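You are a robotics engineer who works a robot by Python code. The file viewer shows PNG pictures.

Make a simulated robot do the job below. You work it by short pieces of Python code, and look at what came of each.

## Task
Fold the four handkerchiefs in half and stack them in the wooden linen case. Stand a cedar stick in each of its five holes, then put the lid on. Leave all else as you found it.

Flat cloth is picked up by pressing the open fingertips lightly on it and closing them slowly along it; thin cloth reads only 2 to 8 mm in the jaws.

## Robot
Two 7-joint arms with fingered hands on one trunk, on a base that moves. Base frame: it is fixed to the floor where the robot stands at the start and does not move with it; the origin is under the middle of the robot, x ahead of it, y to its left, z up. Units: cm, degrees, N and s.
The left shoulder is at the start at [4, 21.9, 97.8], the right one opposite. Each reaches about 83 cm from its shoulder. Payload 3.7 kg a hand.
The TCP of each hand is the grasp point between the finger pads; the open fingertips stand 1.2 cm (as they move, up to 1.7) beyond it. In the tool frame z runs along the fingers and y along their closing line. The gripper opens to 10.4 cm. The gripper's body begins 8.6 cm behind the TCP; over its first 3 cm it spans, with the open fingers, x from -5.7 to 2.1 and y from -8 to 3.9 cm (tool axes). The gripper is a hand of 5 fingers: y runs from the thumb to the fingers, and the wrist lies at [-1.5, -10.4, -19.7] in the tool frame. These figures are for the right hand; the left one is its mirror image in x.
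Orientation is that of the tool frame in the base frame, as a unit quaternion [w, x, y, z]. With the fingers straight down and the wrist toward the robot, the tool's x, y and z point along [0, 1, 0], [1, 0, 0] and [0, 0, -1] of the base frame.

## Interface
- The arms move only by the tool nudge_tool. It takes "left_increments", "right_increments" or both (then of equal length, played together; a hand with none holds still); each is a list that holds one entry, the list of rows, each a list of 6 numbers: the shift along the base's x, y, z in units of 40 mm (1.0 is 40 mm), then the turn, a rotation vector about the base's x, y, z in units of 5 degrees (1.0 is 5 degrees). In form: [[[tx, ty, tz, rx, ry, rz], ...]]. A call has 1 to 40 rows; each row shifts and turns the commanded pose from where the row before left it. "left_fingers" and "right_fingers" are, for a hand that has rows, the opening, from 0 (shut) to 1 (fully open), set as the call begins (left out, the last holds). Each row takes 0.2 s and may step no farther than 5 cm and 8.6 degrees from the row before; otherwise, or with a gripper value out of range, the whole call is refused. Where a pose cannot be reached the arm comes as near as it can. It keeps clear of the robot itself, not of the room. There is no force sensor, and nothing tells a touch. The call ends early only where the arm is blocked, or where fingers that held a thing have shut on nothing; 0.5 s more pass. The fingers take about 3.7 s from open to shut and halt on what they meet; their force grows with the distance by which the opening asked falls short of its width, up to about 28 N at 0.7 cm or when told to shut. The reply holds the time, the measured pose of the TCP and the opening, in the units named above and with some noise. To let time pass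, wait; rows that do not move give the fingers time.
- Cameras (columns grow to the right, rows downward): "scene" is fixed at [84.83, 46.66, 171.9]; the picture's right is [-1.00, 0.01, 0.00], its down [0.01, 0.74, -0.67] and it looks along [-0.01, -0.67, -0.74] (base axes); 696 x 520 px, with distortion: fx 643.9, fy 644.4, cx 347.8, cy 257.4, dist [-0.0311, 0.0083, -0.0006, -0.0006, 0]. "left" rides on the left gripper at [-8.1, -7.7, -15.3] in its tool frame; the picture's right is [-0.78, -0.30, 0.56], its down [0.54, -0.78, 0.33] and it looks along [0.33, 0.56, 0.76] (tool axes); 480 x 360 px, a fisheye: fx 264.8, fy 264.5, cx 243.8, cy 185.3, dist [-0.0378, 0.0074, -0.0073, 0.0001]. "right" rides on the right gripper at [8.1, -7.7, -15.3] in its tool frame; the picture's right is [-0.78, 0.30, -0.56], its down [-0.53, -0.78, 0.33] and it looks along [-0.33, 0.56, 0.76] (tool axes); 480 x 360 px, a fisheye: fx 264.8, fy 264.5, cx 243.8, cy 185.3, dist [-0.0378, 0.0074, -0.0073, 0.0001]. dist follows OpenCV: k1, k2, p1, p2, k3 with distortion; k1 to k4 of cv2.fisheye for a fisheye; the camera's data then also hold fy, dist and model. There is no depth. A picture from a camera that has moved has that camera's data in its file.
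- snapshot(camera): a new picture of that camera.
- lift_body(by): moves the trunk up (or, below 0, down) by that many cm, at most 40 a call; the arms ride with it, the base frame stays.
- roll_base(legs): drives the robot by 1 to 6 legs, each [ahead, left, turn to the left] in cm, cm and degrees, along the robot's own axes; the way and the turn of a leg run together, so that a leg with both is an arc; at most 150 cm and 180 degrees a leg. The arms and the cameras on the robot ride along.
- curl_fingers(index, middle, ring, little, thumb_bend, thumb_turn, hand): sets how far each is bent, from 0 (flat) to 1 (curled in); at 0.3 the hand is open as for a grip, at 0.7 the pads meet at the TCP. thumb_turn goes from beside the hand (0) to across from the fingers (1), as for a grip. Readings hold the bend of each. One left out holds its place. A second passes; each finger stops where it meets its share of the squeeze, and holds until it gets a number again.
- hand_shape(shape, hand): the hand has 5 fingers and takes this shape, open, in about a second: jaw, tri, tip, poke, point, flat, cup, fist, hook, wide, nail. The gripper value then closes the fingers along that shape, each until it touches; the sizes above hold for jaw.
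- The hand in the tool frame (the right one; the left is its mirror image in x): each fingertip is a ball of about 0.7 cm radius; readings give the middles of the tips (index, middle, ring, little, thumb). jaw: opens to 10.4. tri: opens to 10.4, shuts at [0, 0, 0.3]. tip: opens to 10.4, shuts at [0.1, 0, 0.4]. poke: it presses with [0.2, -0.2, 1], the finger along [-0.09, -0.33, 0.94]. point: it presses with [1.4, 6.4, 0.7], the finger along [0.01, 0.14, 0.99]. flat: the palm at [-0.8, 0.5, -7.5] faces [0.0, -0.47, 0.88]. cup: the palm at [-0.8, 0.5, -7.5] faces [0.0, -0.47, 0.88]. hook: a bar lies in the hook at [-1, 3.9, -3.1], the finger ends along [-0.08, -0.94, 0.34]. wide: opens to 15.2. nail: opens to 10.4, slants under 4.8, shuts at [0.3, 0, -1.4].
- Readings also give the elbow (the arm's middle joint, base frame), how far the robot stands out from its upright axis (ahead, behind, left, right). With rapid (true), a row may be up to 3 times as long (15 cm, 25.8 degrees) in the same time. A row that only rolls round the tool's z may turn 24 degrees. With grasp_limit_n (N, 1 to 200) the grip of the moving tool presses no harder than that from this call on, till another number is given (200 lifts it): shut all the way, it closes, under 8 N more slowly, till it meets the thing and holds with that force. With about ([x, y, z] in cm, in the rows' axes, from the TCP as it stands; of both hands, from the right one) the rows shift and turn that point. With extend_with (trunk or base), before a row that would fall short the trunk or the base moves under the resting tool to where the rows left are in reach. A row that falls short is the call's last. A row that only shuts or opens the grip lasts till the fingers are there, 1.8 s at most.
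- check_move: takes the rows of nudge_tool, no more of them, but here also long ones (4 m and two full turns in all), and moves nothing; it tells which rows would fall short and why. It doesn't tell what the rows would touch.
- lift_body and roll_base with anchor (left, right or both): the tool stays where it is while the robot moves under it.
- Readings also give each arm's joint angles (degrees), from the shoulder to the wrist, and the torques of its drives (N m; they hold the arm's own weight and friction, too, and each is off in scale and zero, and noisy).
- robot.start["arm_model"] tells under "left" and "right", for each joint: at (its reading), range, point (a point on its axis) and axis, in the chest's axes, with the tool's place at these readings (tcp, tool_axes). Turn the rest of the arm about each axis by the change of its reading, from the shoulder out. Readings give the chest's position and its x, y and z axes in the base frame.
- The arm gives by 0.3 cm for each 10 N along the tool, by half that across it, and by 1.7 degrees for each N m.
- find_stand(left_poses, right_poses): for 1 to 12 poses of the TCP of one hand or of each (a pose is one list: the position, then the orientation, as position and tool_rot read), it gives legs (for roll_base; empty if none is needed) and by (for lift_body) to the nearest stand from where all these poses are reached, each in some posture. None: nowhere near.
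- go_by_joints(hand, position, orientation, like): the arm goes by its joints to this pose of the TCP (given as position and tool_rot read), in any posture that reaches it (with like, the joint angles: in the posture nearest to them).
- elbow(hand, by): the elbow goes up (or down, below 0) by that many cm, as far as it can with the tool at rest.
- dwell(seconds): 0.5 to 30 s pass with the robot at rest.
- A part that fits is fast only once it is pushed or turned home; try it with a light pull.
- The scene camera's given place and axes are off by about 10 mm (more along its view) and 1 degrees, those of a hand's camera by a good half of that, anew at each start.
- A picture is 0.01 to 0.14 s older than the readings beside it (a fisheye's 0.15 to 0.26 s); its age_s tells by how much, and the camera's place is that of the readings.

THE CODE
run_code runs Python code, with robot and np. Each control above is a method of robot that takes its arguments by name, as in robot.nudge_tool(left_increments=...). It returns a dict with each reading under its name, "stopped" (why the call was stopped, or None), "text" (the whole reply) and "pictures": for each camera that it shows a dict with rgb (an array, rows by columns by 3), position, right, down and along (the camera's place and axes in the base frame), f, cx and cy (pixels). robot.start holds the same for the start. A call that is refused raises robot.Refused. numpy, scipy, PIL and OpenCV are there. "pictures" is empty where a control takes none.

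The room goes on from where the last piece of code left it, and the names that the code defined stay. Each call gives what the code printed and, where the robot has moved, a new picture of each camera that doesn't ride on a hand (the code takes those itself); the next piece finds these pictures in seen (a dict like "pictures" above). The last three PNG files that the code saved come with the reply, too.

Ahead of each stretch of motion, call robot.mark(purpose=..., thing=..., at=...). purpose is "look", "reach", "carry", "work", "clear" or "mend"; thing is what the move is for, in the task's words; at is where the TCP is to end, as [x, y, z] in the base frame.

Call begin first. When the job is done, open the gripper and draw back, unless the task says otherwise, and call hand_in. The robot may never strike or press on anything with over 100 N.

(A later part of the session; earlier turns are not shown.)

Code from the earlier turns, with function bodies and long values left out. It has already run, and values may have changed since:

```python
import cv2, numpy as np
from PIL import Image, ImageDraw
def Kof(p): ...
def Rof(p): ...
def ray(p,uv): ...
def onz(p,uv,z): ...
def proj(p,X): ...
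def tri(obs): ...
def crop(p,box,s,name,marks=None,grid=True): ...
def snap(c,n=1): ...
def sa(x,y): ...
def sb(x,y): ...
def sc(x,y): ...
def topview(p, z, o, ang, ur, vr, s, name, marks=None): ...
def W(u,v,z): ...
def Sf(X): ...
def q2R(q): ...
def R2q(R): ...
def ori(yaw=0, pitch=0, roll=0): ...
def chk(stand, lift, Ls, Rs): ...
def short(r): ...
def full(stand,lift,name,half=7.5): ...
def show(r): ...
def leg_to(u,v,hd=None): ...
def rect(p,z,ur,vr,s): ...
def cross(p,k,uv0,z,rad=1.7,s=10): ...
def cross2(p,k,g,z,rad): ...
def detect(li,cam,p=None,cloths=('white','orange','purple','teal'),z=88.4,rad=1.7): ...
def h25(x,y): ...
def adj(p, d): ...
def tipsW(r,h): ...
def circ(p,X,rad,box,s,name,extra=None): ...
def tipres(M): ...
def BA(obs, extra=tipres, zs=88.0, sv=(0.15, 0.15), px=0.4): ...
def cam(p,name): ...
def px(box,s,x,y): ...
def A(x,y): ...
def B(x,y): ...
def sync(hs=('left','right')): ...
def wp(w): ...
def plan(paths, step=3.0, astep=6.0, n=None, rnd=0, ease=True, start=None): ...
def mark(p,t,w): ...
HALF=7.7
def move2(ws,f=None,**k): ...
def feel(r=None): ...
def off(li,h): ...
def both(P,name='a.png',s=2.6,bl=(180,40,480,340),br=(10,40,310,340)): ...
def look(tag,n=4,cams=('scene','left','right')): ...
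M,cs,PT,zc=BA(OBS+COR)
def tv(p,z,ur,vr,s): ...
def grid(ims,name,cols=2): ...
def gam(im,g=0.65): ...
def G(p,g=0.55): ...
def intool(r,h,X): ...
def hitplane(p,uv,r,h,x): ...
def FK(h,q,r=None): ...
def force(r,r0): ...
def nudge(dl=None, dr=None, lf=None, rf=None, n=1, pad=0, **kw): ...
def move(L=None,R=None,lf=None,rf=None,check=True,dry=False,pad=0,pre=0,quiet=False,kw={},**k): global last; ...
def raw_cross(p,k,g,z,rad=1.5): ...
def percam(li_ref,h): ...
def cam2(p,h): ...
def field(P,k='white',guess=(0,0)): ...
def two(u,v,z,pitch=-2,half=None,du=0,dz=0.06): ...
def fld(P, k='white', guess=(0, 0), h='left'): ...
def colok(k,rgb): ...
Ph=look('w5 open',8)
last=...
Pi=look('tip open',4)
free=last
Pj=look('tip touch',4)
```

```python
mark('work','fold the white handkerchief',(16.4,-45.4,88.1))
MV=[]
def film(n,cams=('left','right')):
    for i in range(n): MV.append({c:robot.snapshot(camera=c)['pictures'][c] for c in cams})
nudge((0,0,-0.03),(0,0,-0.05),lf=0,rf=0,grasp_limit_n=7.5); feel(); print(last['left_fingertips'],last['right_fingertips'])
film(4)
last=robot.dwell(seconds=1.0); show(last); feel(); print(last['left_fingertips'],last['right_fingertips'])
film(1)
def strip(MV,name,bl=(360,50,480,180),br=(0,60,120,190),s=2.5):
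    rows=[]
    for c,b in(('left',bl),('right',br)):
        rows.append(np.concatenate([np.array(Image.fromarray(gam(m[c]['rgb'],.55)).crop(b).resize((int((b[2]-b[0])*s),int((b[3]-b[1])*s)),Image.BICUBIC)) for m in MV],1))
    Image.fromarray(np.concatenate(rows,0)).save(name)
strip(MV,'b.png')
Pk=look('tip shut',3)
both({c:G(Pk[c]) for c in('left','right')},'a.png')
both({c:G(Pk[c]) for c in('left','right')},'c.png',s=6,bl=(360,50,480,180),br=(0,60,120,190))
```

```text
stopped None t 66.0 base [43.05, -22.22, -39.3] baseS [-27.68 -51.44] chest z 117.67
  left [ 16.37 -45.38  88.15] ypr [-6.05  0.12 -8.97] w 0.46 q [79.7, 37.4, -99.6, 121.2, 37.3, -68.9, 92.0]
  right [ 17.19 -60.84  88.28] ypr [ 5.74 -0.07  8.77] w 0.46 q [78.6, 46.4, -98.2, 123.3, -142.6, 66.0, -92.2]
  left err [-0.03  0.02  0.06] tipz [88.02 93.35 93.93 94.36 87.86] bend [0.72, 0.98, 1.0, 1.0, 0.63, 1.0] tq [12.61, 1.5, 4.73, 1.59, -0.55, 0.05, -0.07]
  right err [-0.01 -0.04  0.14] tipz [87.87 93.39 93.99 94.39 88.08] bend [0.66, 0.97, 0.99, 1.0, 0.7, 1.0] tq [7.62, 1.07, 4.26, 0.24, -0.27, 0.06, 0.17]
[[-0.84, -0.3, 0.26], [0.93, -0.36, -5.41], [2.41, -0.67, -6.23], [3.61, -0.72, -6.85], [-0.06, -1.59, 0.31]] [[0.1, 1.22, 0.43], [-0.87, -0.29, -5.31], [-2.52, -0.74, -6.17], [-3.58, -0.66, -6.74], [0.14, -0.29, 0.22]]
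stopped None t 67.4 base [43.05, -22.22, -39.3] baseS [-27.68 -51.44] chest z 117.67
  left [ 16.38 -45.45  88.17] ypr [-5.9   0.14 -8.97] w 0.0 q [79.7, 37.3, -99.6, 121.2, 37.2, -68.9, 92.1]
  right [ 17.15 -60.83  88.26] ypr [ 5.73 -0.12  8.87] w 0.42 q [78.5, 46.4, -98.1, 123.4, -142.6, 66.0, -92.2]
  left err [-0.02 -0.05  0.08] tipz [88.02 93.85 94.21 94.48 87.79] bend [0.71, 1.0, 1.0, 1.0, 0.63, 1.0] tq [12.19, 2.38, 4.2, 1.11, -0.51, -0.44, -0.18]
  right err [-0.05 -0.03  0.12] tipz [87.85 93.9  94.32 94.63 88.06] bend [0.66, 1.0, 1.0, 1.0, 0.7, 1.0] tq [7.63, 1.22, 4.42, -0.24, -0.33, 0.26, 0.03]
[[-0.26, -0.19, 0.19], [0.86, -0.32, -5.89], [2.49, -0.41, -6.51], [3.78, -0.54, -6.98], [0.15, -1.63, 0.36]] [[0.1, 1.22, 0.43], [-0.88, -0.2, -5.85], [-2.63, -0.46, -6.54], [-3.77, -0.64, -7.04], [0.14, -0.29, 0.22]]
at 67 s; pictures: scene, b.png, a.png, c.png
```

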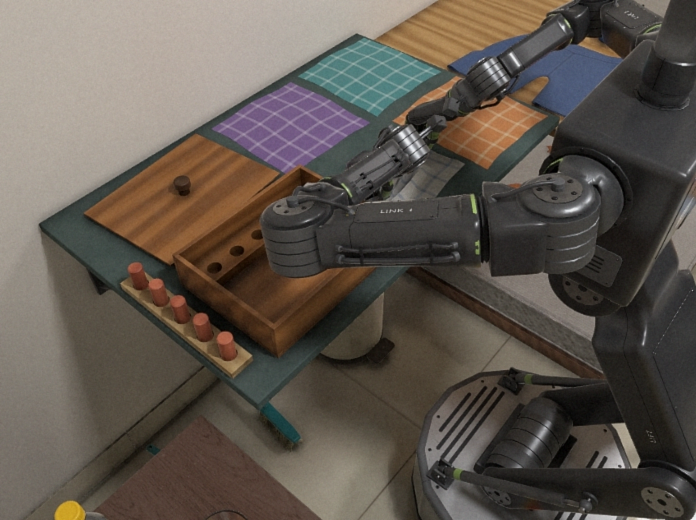

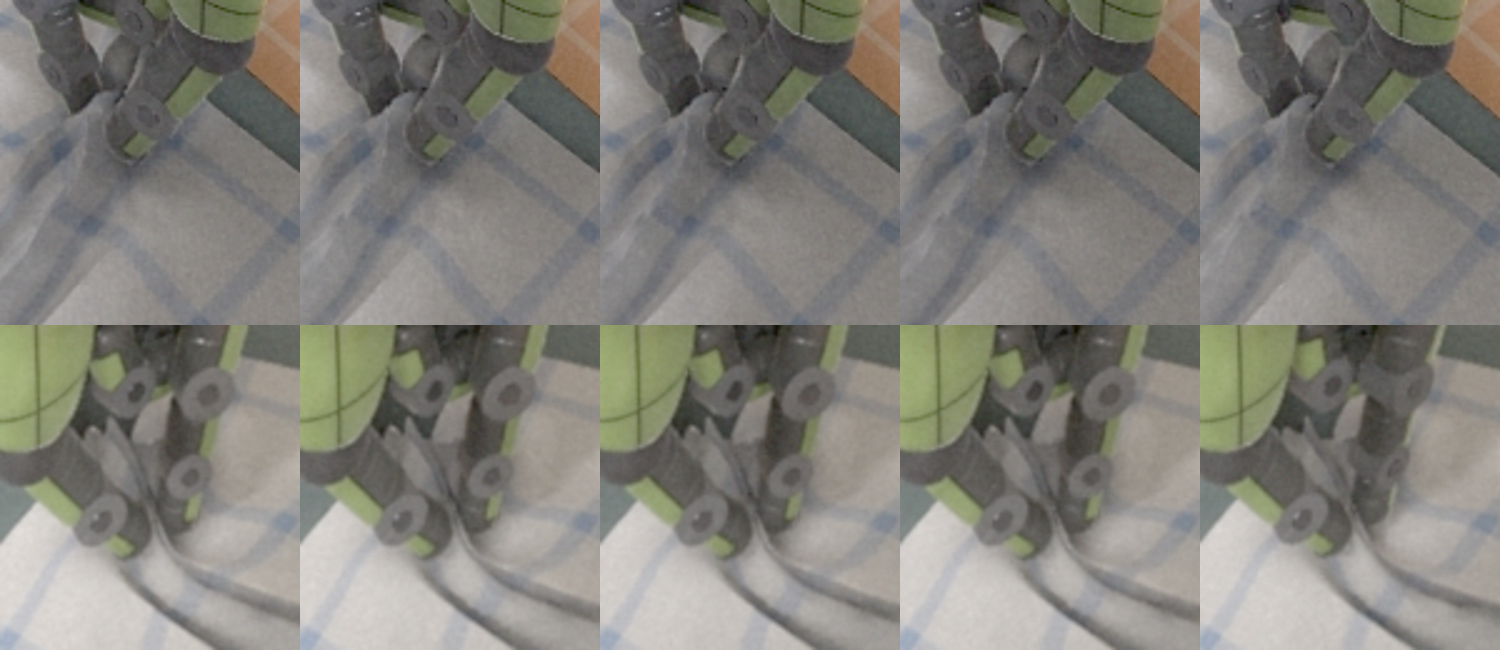

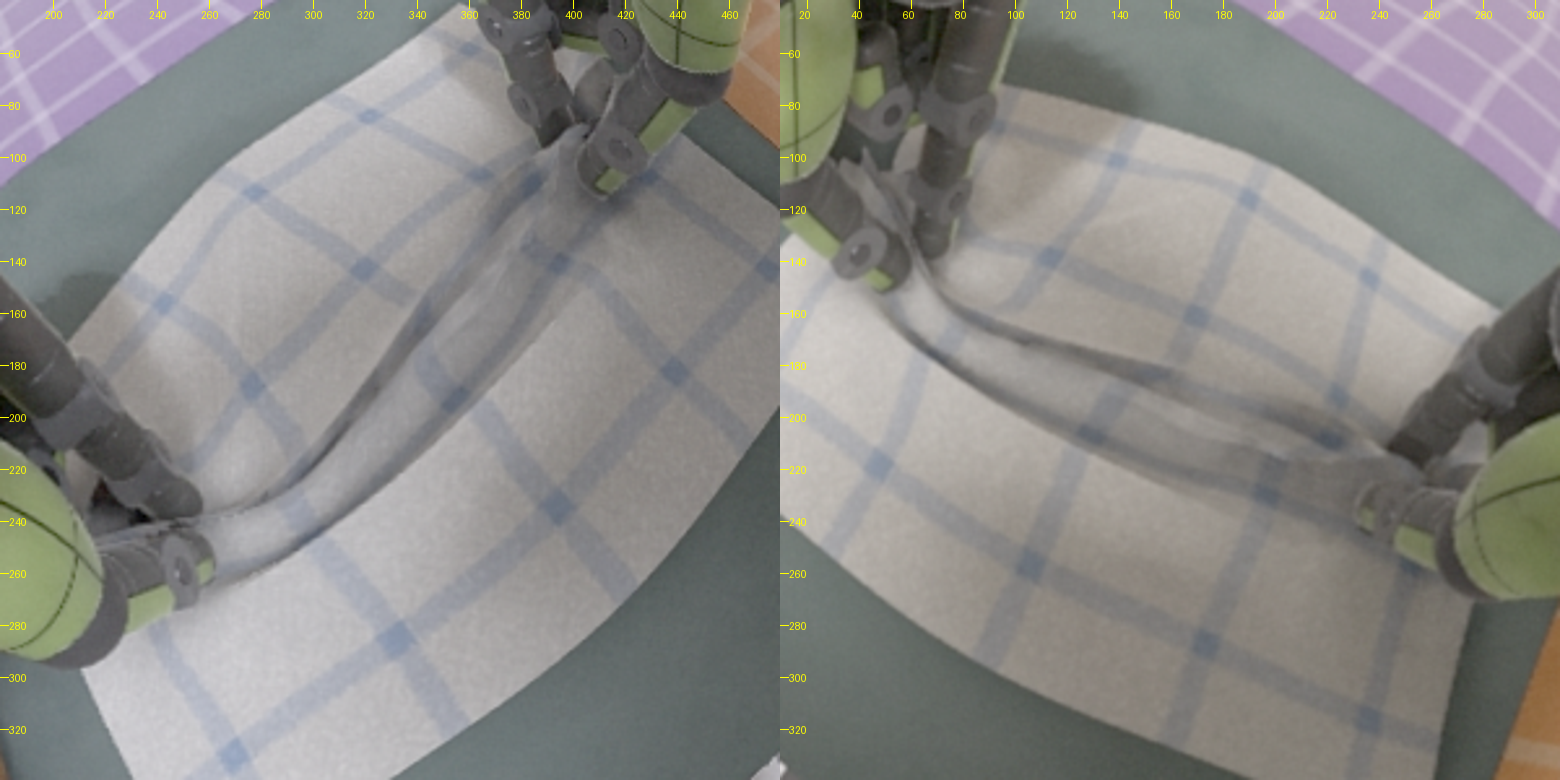

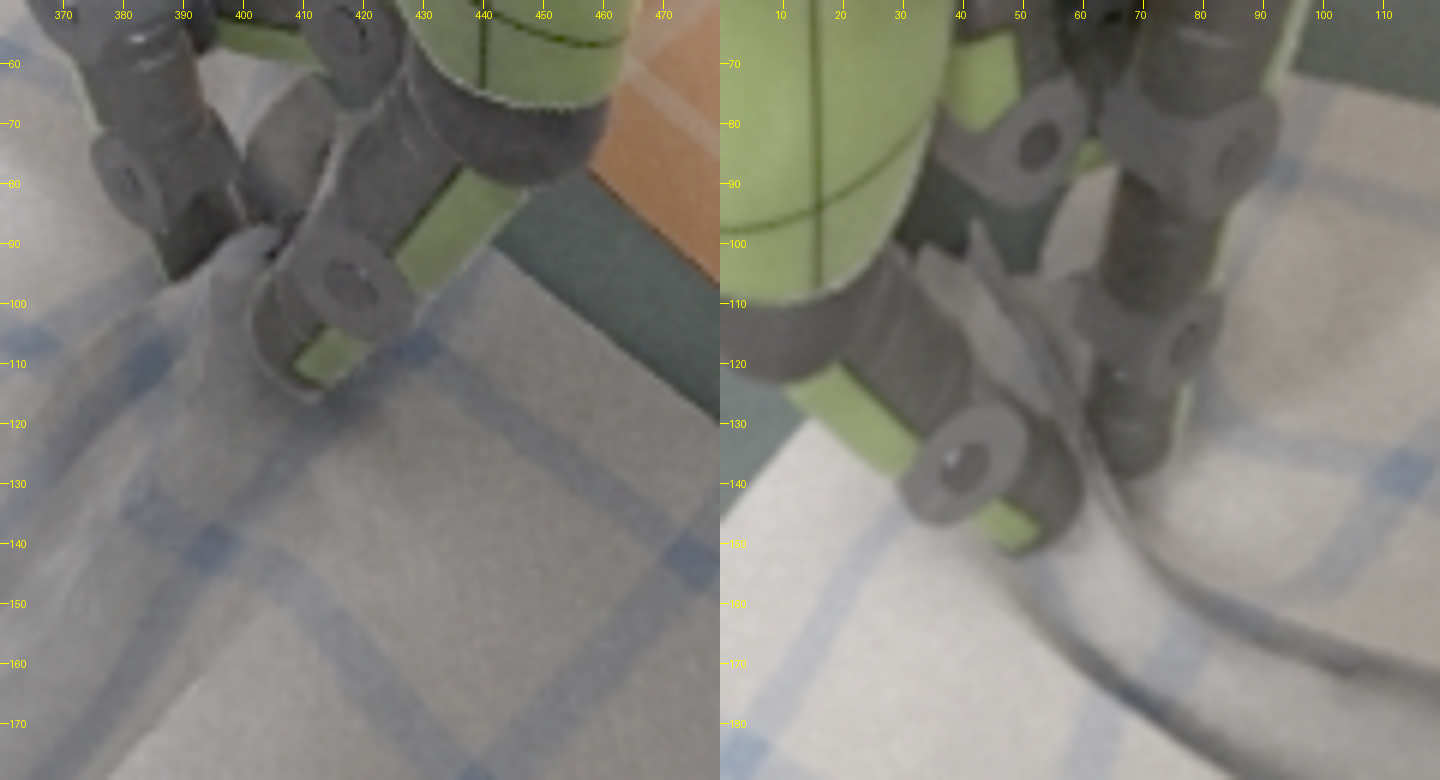

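```python
nudge((0,0,2.5),(0,0,2.5),n=5); feel(); print(last['left_fingertips'],last['right_fingertips'])
Pl=look('tip lift',2)
both({c:G(Pl[c]) for c in('left','right')},'a.png')
both({c:G(Pl[c]) for c in('left','right')},'c.png',s=6,bl=(360,50,480,180),br=(0,60,120,190))
```

```text
stopped None t 68.7 base [43.06, -22.22, -39.3] baseS [-27.68 -51.43] chest z 117.62
  left [ 16.32 -45.4   90.58] ypr [-5.89  0.03 -9.01] w 0.0 q [83.3, 37.8, -98.7, 123.0, 41.2, -70.4, 91.8]
  right [ 17.14 -60.81  90.67] ypr [ 5.74 -0.07  8.77] w 0.46 q [81.5, 46.9, -96.5, 125.0, -138.5, 68.0, -93.3]
  left err [-0.08 -0.   -0.01] tipz [90.43 96.26 96.62 96.88 90.2 ] bend [0.71, 1.0, 1.0, 1.0, 0.63, 1.0] tq [13.27, 0.89, 5.44, 1.53, -0.64, -0.02, -0.03]
  right err [-0.06 -0.01  0.03] tipz [90.26 95.98 96.41 96.73 90.47] bend [0.66, 0.98, 1.0, 1.0, 0.7, 1.0] tq [8.85, 0.99, 5.45, -0.03, -0.39, -0.01, 0.05]
[[-0.26, -0.19, 0.19], [0.86, -0.32, -5.89], [2.49, -0.41, -6.51], [3.78, -0.54, -6.98], [0.15, -1.63, 0.36]] [[0.1, 1.22, 0.43], [-0.82, -0.33, -5.5], [-2.49, -0.59, -6.19], [-3.63, -0.74, -6.69], [0.14, -0.29, 0.22]]
at 69 s; pictures: scene, a.png, c.png
```

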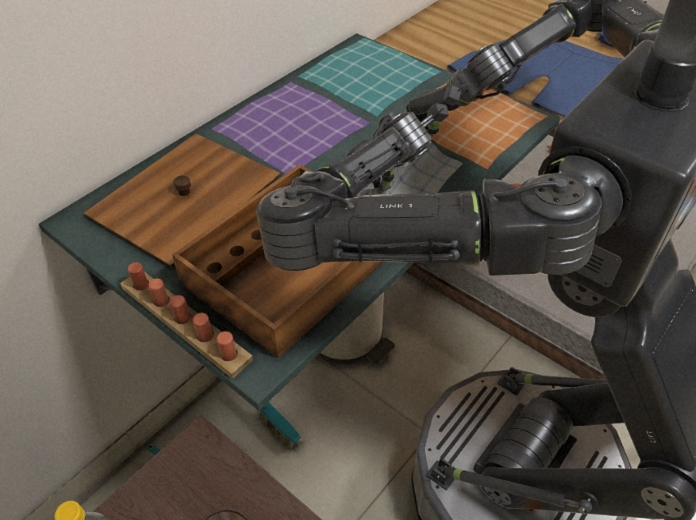

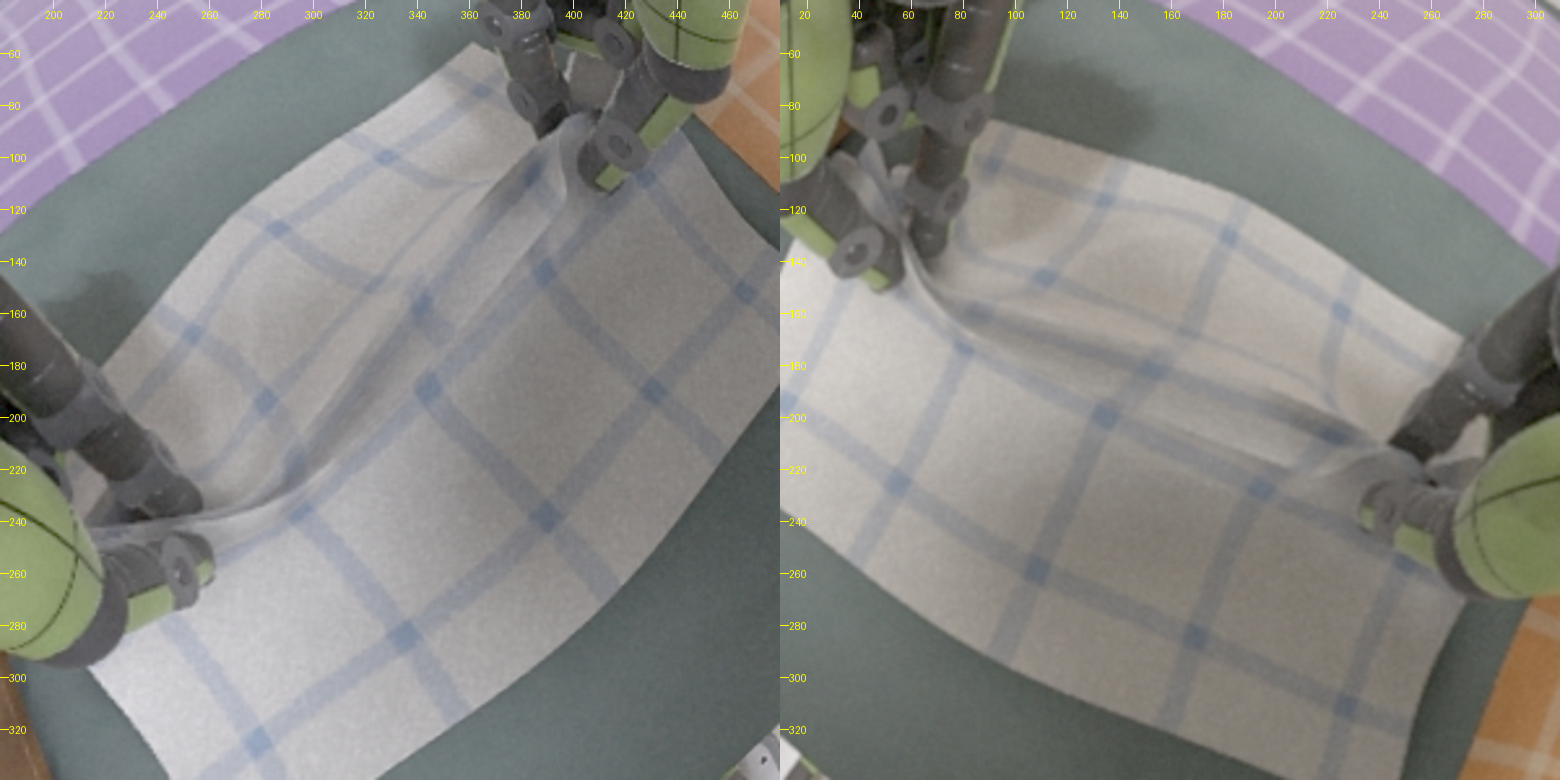

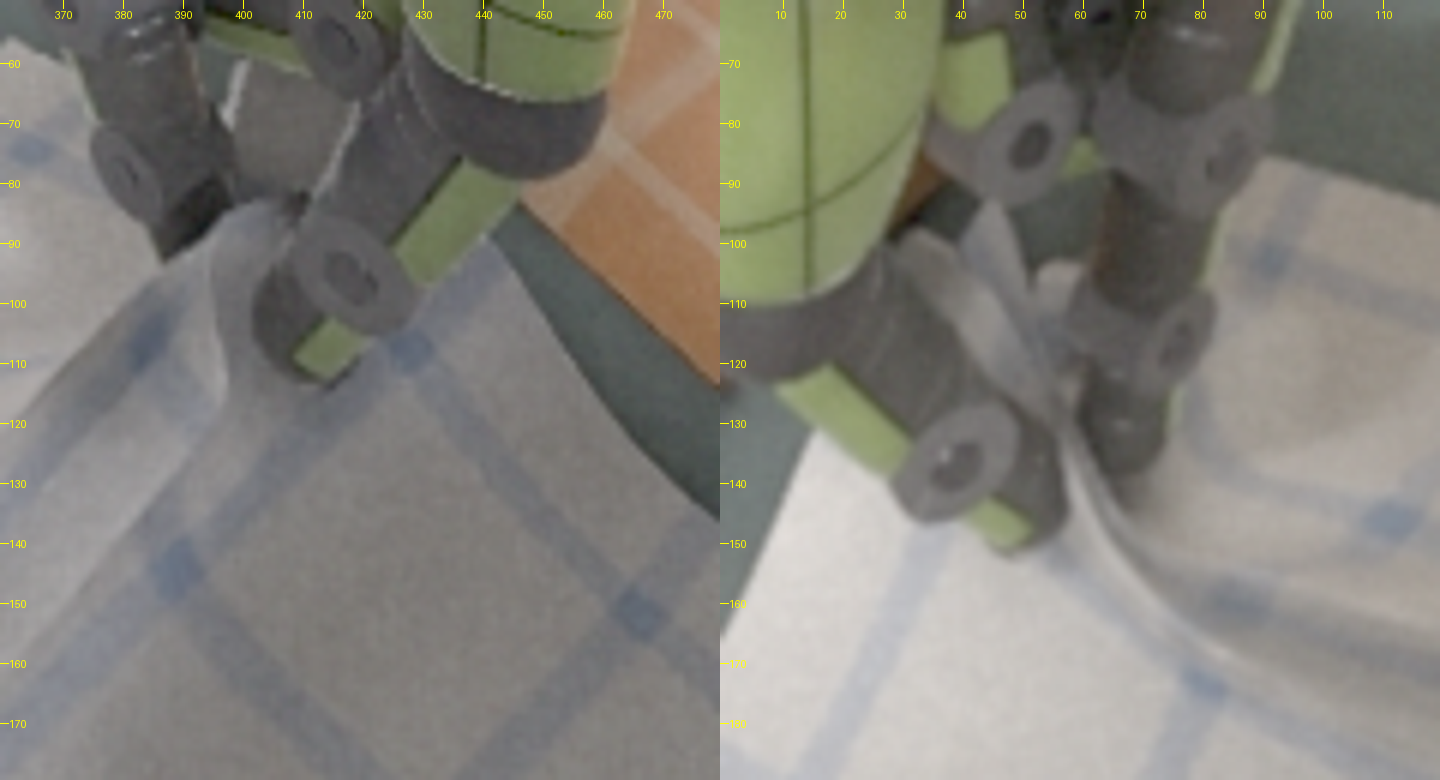

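```python
move(L=[(15.5,-45.4,106.5,-6,6,-9)],R=[(14.6,-60.8,106.5,6,6,9)],step=1.6); feel(); print(last['left_fingertips'],last['right_fingertips'])
Pm=look('white hang',3)
both({c:G(Pm[c]) for c in('left','right')},'a.png',s=2.4,bl=(160,30,480,360),br=(0,30,320,360))
crop(G(Pm['scene']),(320,0,520,220),5,'b.png')
```

```text
stopped None t 71.7 base [43.05, -22.22, -39.3] baseS [-27.68 -51.44] chest z 117.66
  left [ 15.48 -45.43 106.49] ypr [-6.07  6.   -9.11] w 0.0 q [101.3, 37.1, -84.2, 119.6, 75.4, -81.6, 80.7]
  right [ 14.64 -60.82 106.51] ypr [6.04 5.88 8.82] w 0.46 q [101.8, 46.6, -84.0, 125.0, -103.1, 81.5, -101.7]
  left err [-0.02 -0.03 -0.01] tipz [106.36 112.17 112.53 112.81 106.28] bend [0.71, 1.0, 1.0, 1.0, 0.63, 1.0] tq [13.88, 0.22, 5.49, -0.53, -0.53, 0.11, 0.04]
  right err [ 0.04 -0.02  0.01] tipz [105.98 111.83 112.28 112.61 106.34] bend [0.66, 0.98, 1.0, 1.0, 0.7, 1.0] tq [8.26, -1.61, 5.22, -2.42, -0.44, -0.23, 0.19]
[[-0.26, -0.19, 0.19], [0.86, -0.32, -5.89], [2.49, -0.41, -6.51], [3.78, -0.54, -6.98], [0.15, -1.63, 0.36]] [[0.1, 1.22, 0.43], [-0.82, -0.33, -5.5], [-2.49, -0.59, -6.19], [-3.63, -0.74, -6.69], [0.14, -0.29, 0.22]]
at 72 s; pictures: scene, a.png, b.png
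```

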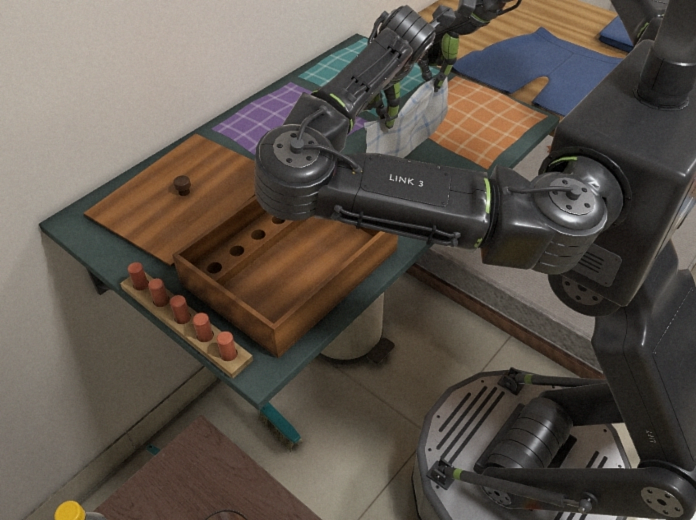

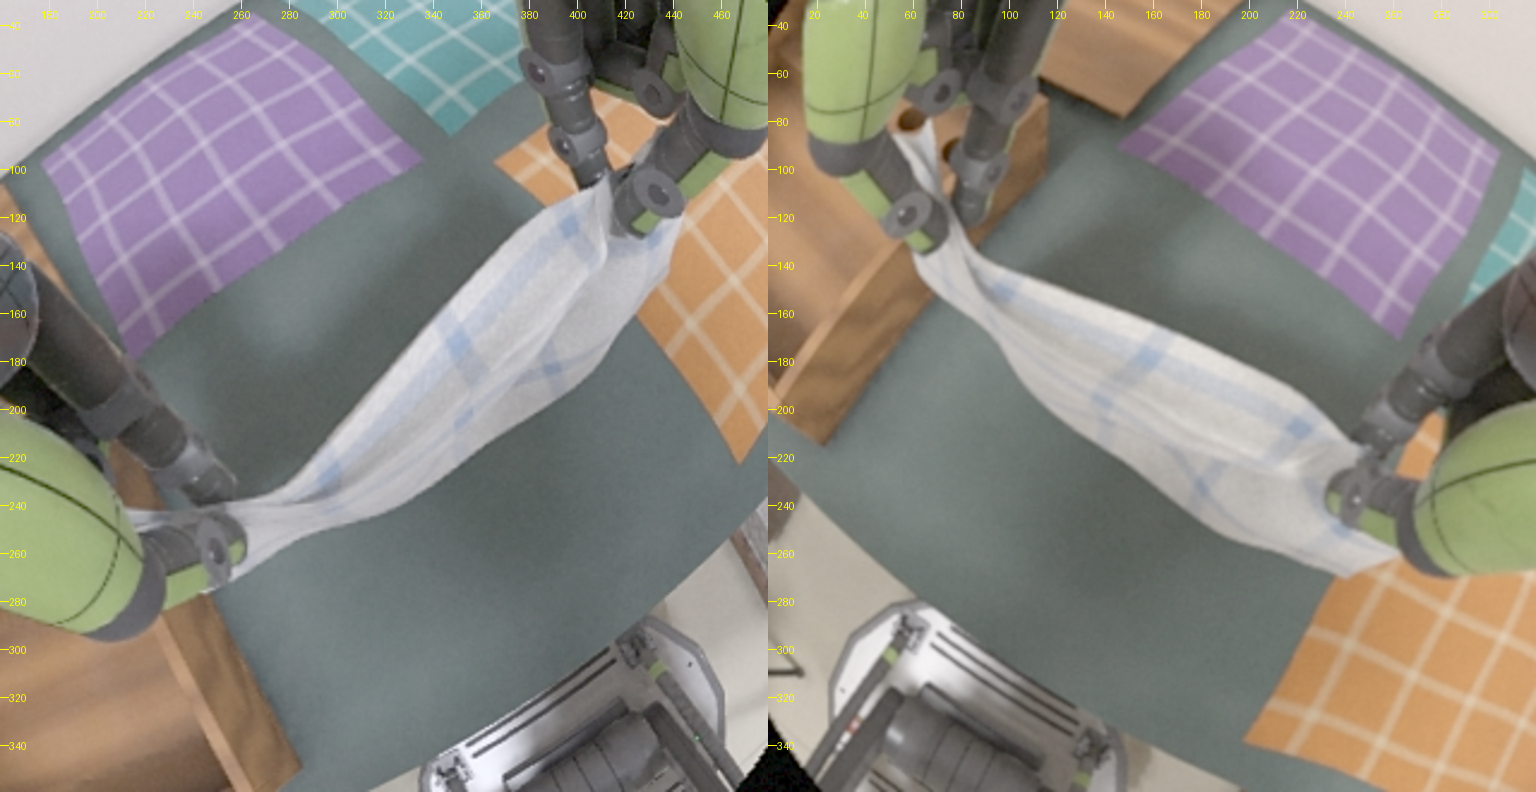

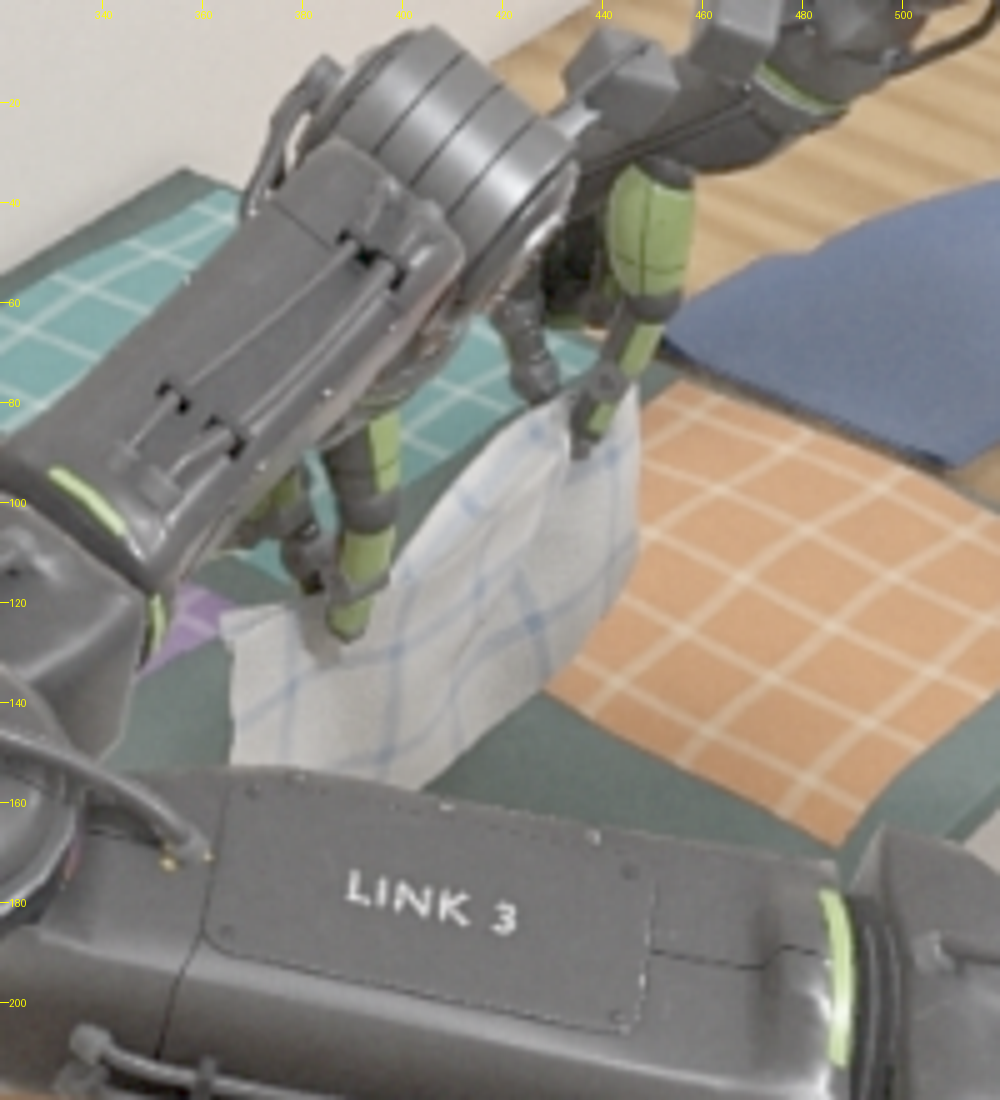

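```python
Sx=cs[(0,'scene')];L3=cs[(3,'left')]
CP={'BRo':(A(745,55),B(851,57)),'BRi':(A(744,71),B(842,97)),'FRo':(A(1286,358),B(1194,788)),'FRi':(A(1249,358),B(1151,769)),
 'h5':(A(732,272),B(810,275)),'h4':(A(625,354),B(673,351)),'h3':(A(512,438),B(542,421)),'h2':(A(395,527),B(417,485)),
 's1':(A(330,1003),B(163,957)),'s2':(A(197,900),B(122,823)),'s3':(A(71,802),B(86,693))}
for k,(a,b) in CP.items():
    X,e=tri([(Sx,a),(L3,b)]); print(k,Sf(X),e)
print('rim',Sf(onz(Sx,[A(41,551),A(79,549),A(600,960),A(598,936)],94.55)))
for z in(87.6,87.9,88.2): print('floor',z,Sf(onz(Sx,[A(866,285),A(1143,445)],z)))
for z in(86.7,87.0): print('bottom',z,Sf(onz(Sx,[A(623,1116),A(1274,520)],z)))
def two(u,v,z,pitch=0,half=None,du=0,dz=0.07):
    h=HALF if half is None else half
    return (u+du,v+h,z,-6,pitch,-9),(u-du,v-h,z+dz,6,pitch,9)
mark('carry','white handkerchief into the case',(18,-14.3,90.5))
move2([(11,-30,106.5,10,None,0.5),(8.3,-22.0,105,12,None,0.5),(8.0,-22.0,98.5,12,None,0.5)],step=2.5,rnd=3)
Pn=look('white over case',3)
both({c:G(Pn[c]) for c in('left','right')},'a.png',s=2.4,bl=(160,30,480,360),br=(0,30,320,360))
```

```text
BRo [ 28.27 -37.14  94.55] [0.08, 0.08]
BRi [ 27.38 -36.33  94.76] [0.04, 0.04]
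FRo [  4.85 -37.3   94.57] [0.02, 0.02]
FRi [  5.82 -36.49  94.57] [0.09, 0.09]
h5 [ 24.45 -32.23  90.12] [0.02, 0.02]
h4 [ 24.43 -27.05  90.06] [0.01, 0.01]
h3 [ 24.39 -21.86  90.09] [0.05, 0.05]
h2 [ 24.28 -16.63  90.16] [0.05, 0.05]
s1 [10.35 -1.8  92.76] [0.02, 0.02]
s2 [15.85 -1.75 92.76] [0.02, 0.02]
s3 [21.24 -1.71 92.78] [0.05, 0.05]
rim [[28.19 -6.61 94.55]
 [27.38 -7.4  94.55]
 [ 4.68 -6.82 94.55]
 [ 5.29 -7.36 94.55]]
floor 87.6 [[ 22.46 -36.67  87.6 ]
 [ 10.11 -36.85  87.6 ]]
floor 87.9 [[ 22.23 -36.43  87.9 ]
 [  9.93 -36.62  87.9 ]]
floor 88.2 [[ 22.   -36.2   88.2 ]
 [  9.75 -36.38  88.2 ]]
bottom 86.7 [[  4.91  -6.97  86.7 ]
 [  5.15 -37.66  86.7 ]]
bottom 87.0 [[  4.75  -6.84  87.  ]
 [  4.98 -37.43  87.  ]]
stopped None t 76.8 base [43.05, -22.22, -39.3] baseS [-27.68 -51.44] chest z 117.63
  left [  8.46 -14.28  98.43] ypr [-5.99 11.91 -9.01] w 0.0 q [90.8, 93.4, -86.7, 122.1, 89.3, -67.3, 26.2]
  right [  7.55 -29.73  98.58] ypr [ 5.88 11.87  9.12] w 0.46 q [98.1, -12.1, -92.9, 92.0, -108.7, 82.1, -74.5]
at 77 s; pictures: scene, a.png
```

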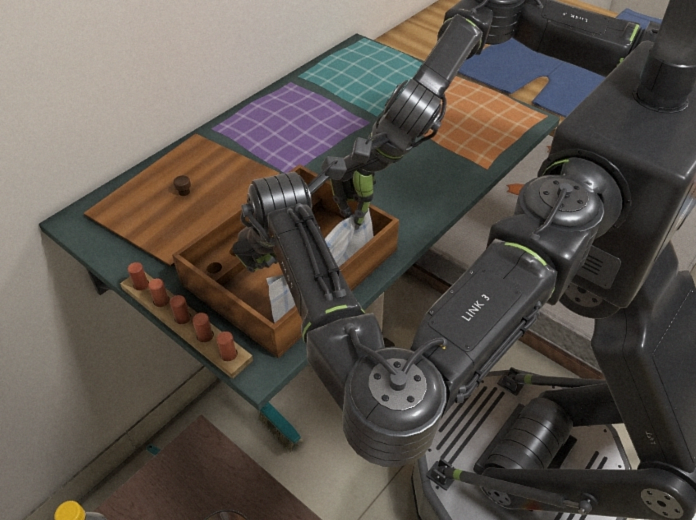

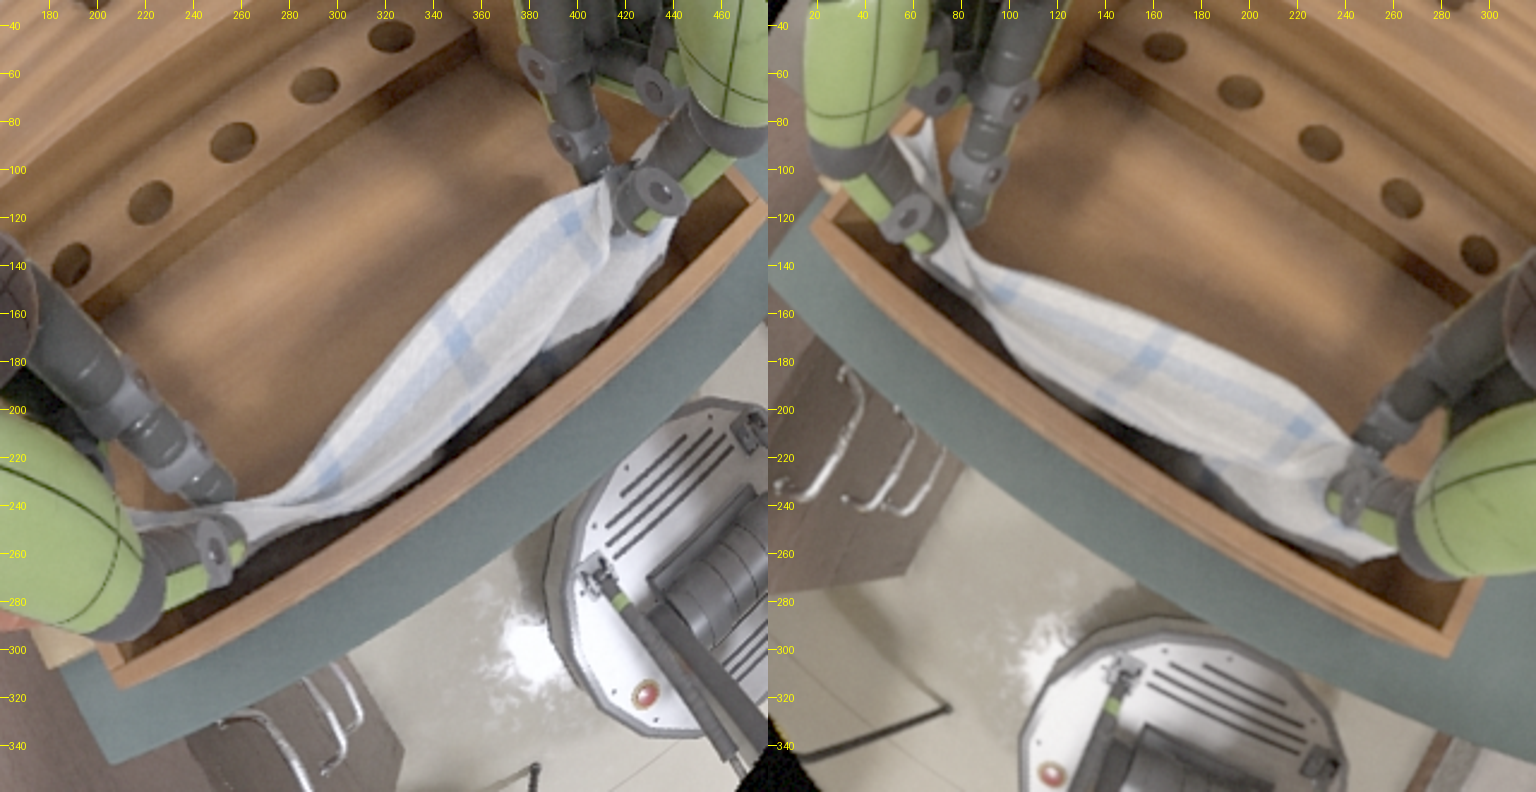

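```python
move2([(8.7,-22.0,96.2,14,None,0.5),(12.5,-22.0,93.6,19,None,0.5),(16.0,-22.0,91.2,23,None,0.5),(18.0,-22.0,90.2,25,None,0.5)],step=1.3,rnd=1.5)
feel()
Po=look('white laid',3)
both({c:G(Po[c]) for c in('left','right')},'a.png',s=2.4,bl=(160,30,480,360),br=(0,30,320,360))
grid([gam(tv(cam(Po[c],c),88.1,(2,30),(-39,-5),20)) for c in('left','right')],'b.png')
```

```text
stopped None t 79.8 base [43.05, -22.22, -39.3] baseS [-27.68 -51.44] chest z 117.62
  left [ 18.47 -14.35  90.14] ypr [-6.22 24.86 -9.32] w 0.0 q [86.2, 67.2, -94.9, 90.5, 92.1, -67.5, 20.1]
  right [ 17.52 -29.66  90.16] ypr [ 6.09 24.77  9.02] w 0.46 q [83.8, -15.5, -92.4, 57.6, -103.8, 74.7, -105.6]
  left err [-0.03 -0.05 -0.06] tipz [90.09 95.42 95.78 96.06 90.48] bend [0.71, 1.0, 1.0, 1.0, 0.63, 1.0] tq [12.32, 2.22, 5.67, 0.77, 0.02, 0.31, 0.02]
  right err [ 0.02  0.04 -0.11] tipz [89.28 95.11 95.6  95.95 90.1 ] bend [0.66, 0.98, 1.0, 1.0, 0.7, 1.0] tq [11.85, -1.37, 4.66, -0.54, -0.23, -0.13, 0.2]
at 80 s; pictures: scene, a.png, b.png
```

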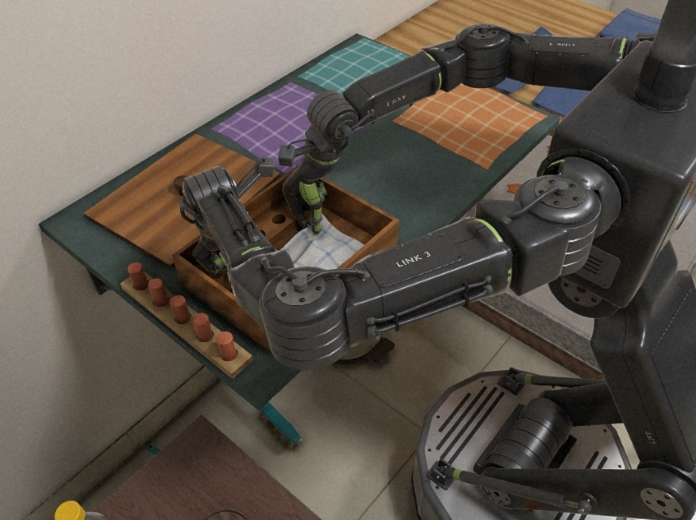

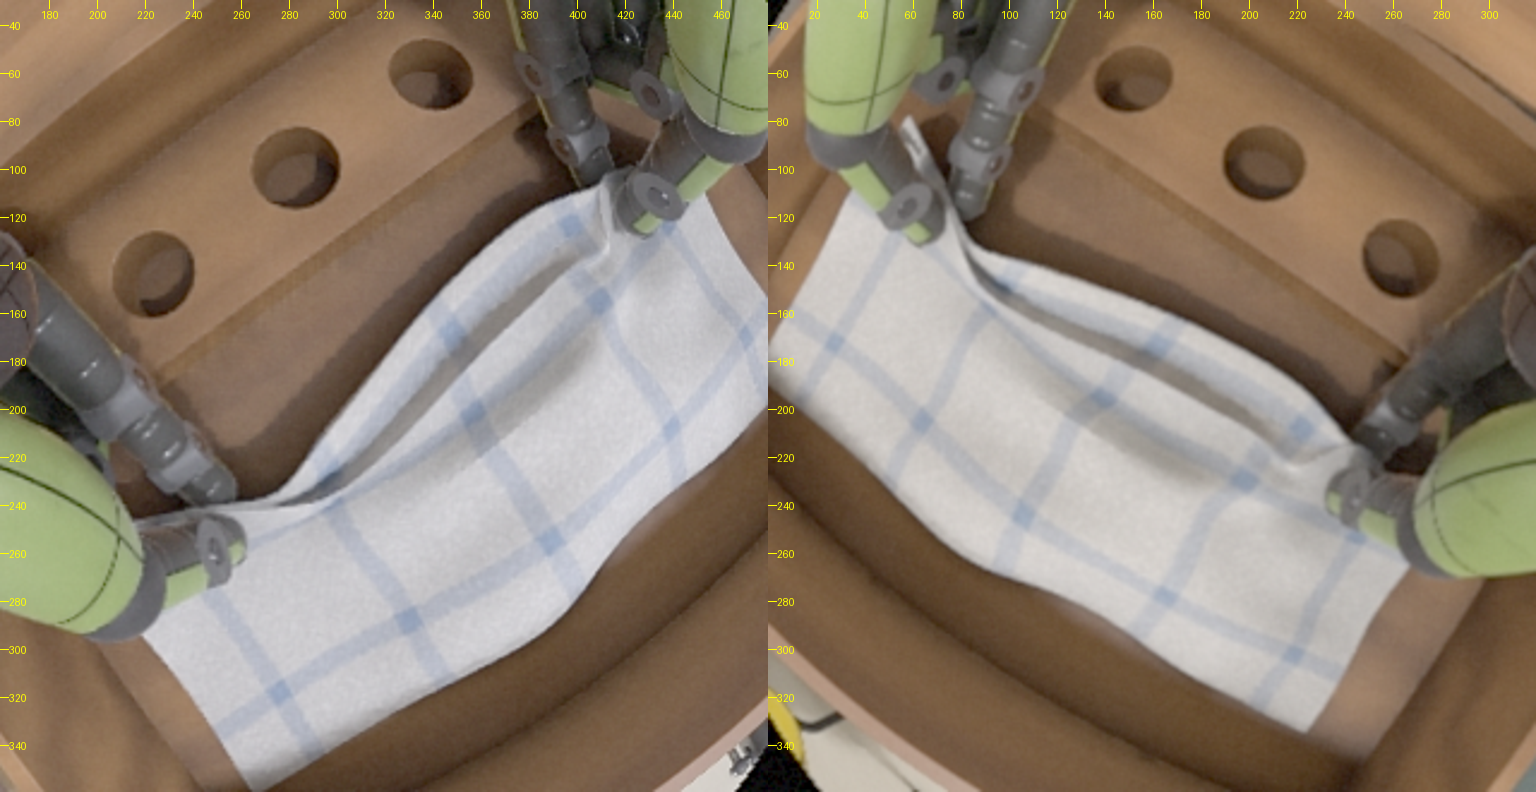

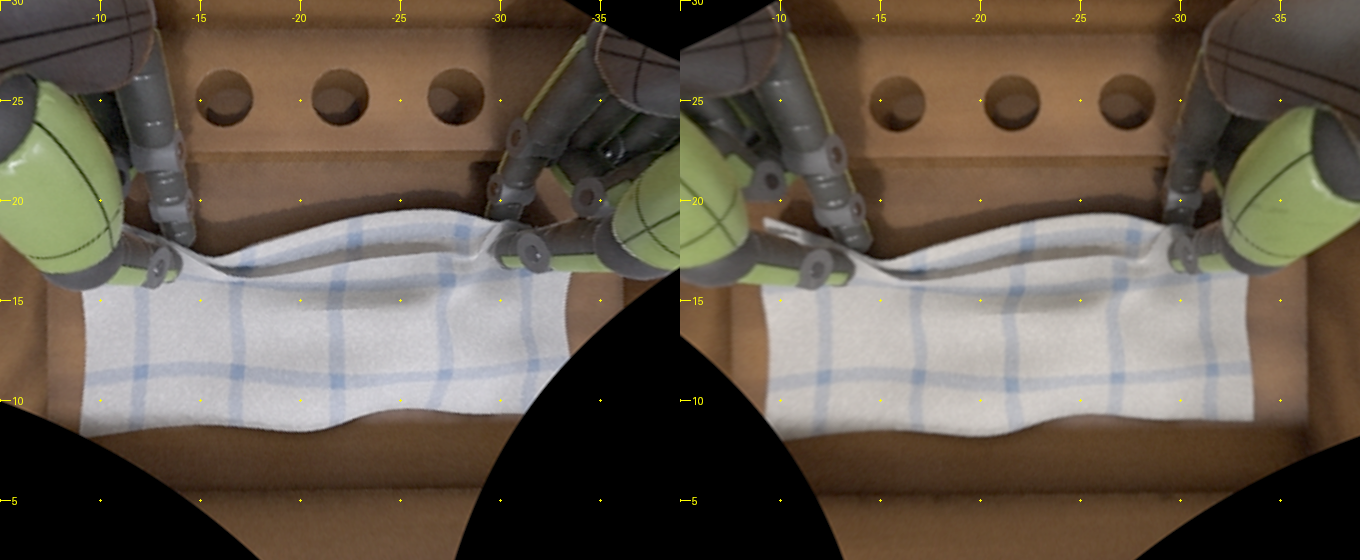

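```python
mark('clear','white handkerchief',(19,-14.3,99))
move2([(18.2,-22.0,90.5,25,None,0.5)],f=0.22,n=2,pad=2); feel()
Pp=look('white open',2)
both({c:G(Pp[c]) for c in('left','right')},'c.png',s=2.4,bl=(160,30,480,360),br=(0,30,320,360))
move2([(19.2,-22.0,92,25,None,0.5),(19.0,-22.0,100,14,None,0)],step=1.5,rnd=1)
Pq=look('white done',4)
both({c:G(Pq[c]) for c in('left','right')},'a.png',s=2.4,bl=(160,30,480,360),br=(0,30,320,360))
grid([gam(tv(cam(Pq[c],c),88.1,(2,30),(-39,-5),20)) for c in('left','right')],'b.png')
```

```text
stopped None t 81.2 base [43.05, -22.21, -39.3] baseS [-27.69 -51.43] chest z 117.62
  left [ 18.49 -14.32  90.49] ypr [-6.31 24.82 -9.23] w 2.2 q [86.4, 67.1, -94.6, 90.2, 92.4, -68.0, 19.8]
  right [ 17.66 -29.71  90.51] ypr [ 6.07 24.68  8.96] w 2.28 q [84.1, -15.6, -92.2, 57.1, -103.6, 74.9, -106.1]
  left err [-0.21 -0.02 -0.01] tipz [89.61 94.81 95.4  95.92 91.09] bend [0.64, 0.93, 0.95, 0.96, 0.61, 1.0] tq [12.2, 1.39, 6.02, -0.21, -0.39, 1.16, 0.04]
  right err [-0.04 -0.01 -0.06] tipz [89.41 94.73 95.35 95.94 91.07] bend [0.61, 0.93, 0.95, 0.96, 0.62, 1.0] tq [11.32, -1.83, 4.94, -1.1, -0.13, -0.05, 0.05]
stopped None t 84.0 base [43.05, -22.22, -39.3] baseS [-27.68 -51.44] chest z 117.63
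  left [ 18.93 -14.41  99.95] ypr [-6.19 14.02 -9.08] w 2.47 q [93.2, 73.8, -87.1, 99.3, 91.3, -71.3, 22.5]
  right [ 19.05 -29.72  99.97] ypr [ 5.98 14.03  8.98] w 2.28 q [95.3, -12.8, -89.5, 66.9, -105.8, 78.2, -99.5]
at 84 s; pictures: scene, c.png, a.png, b.png
```

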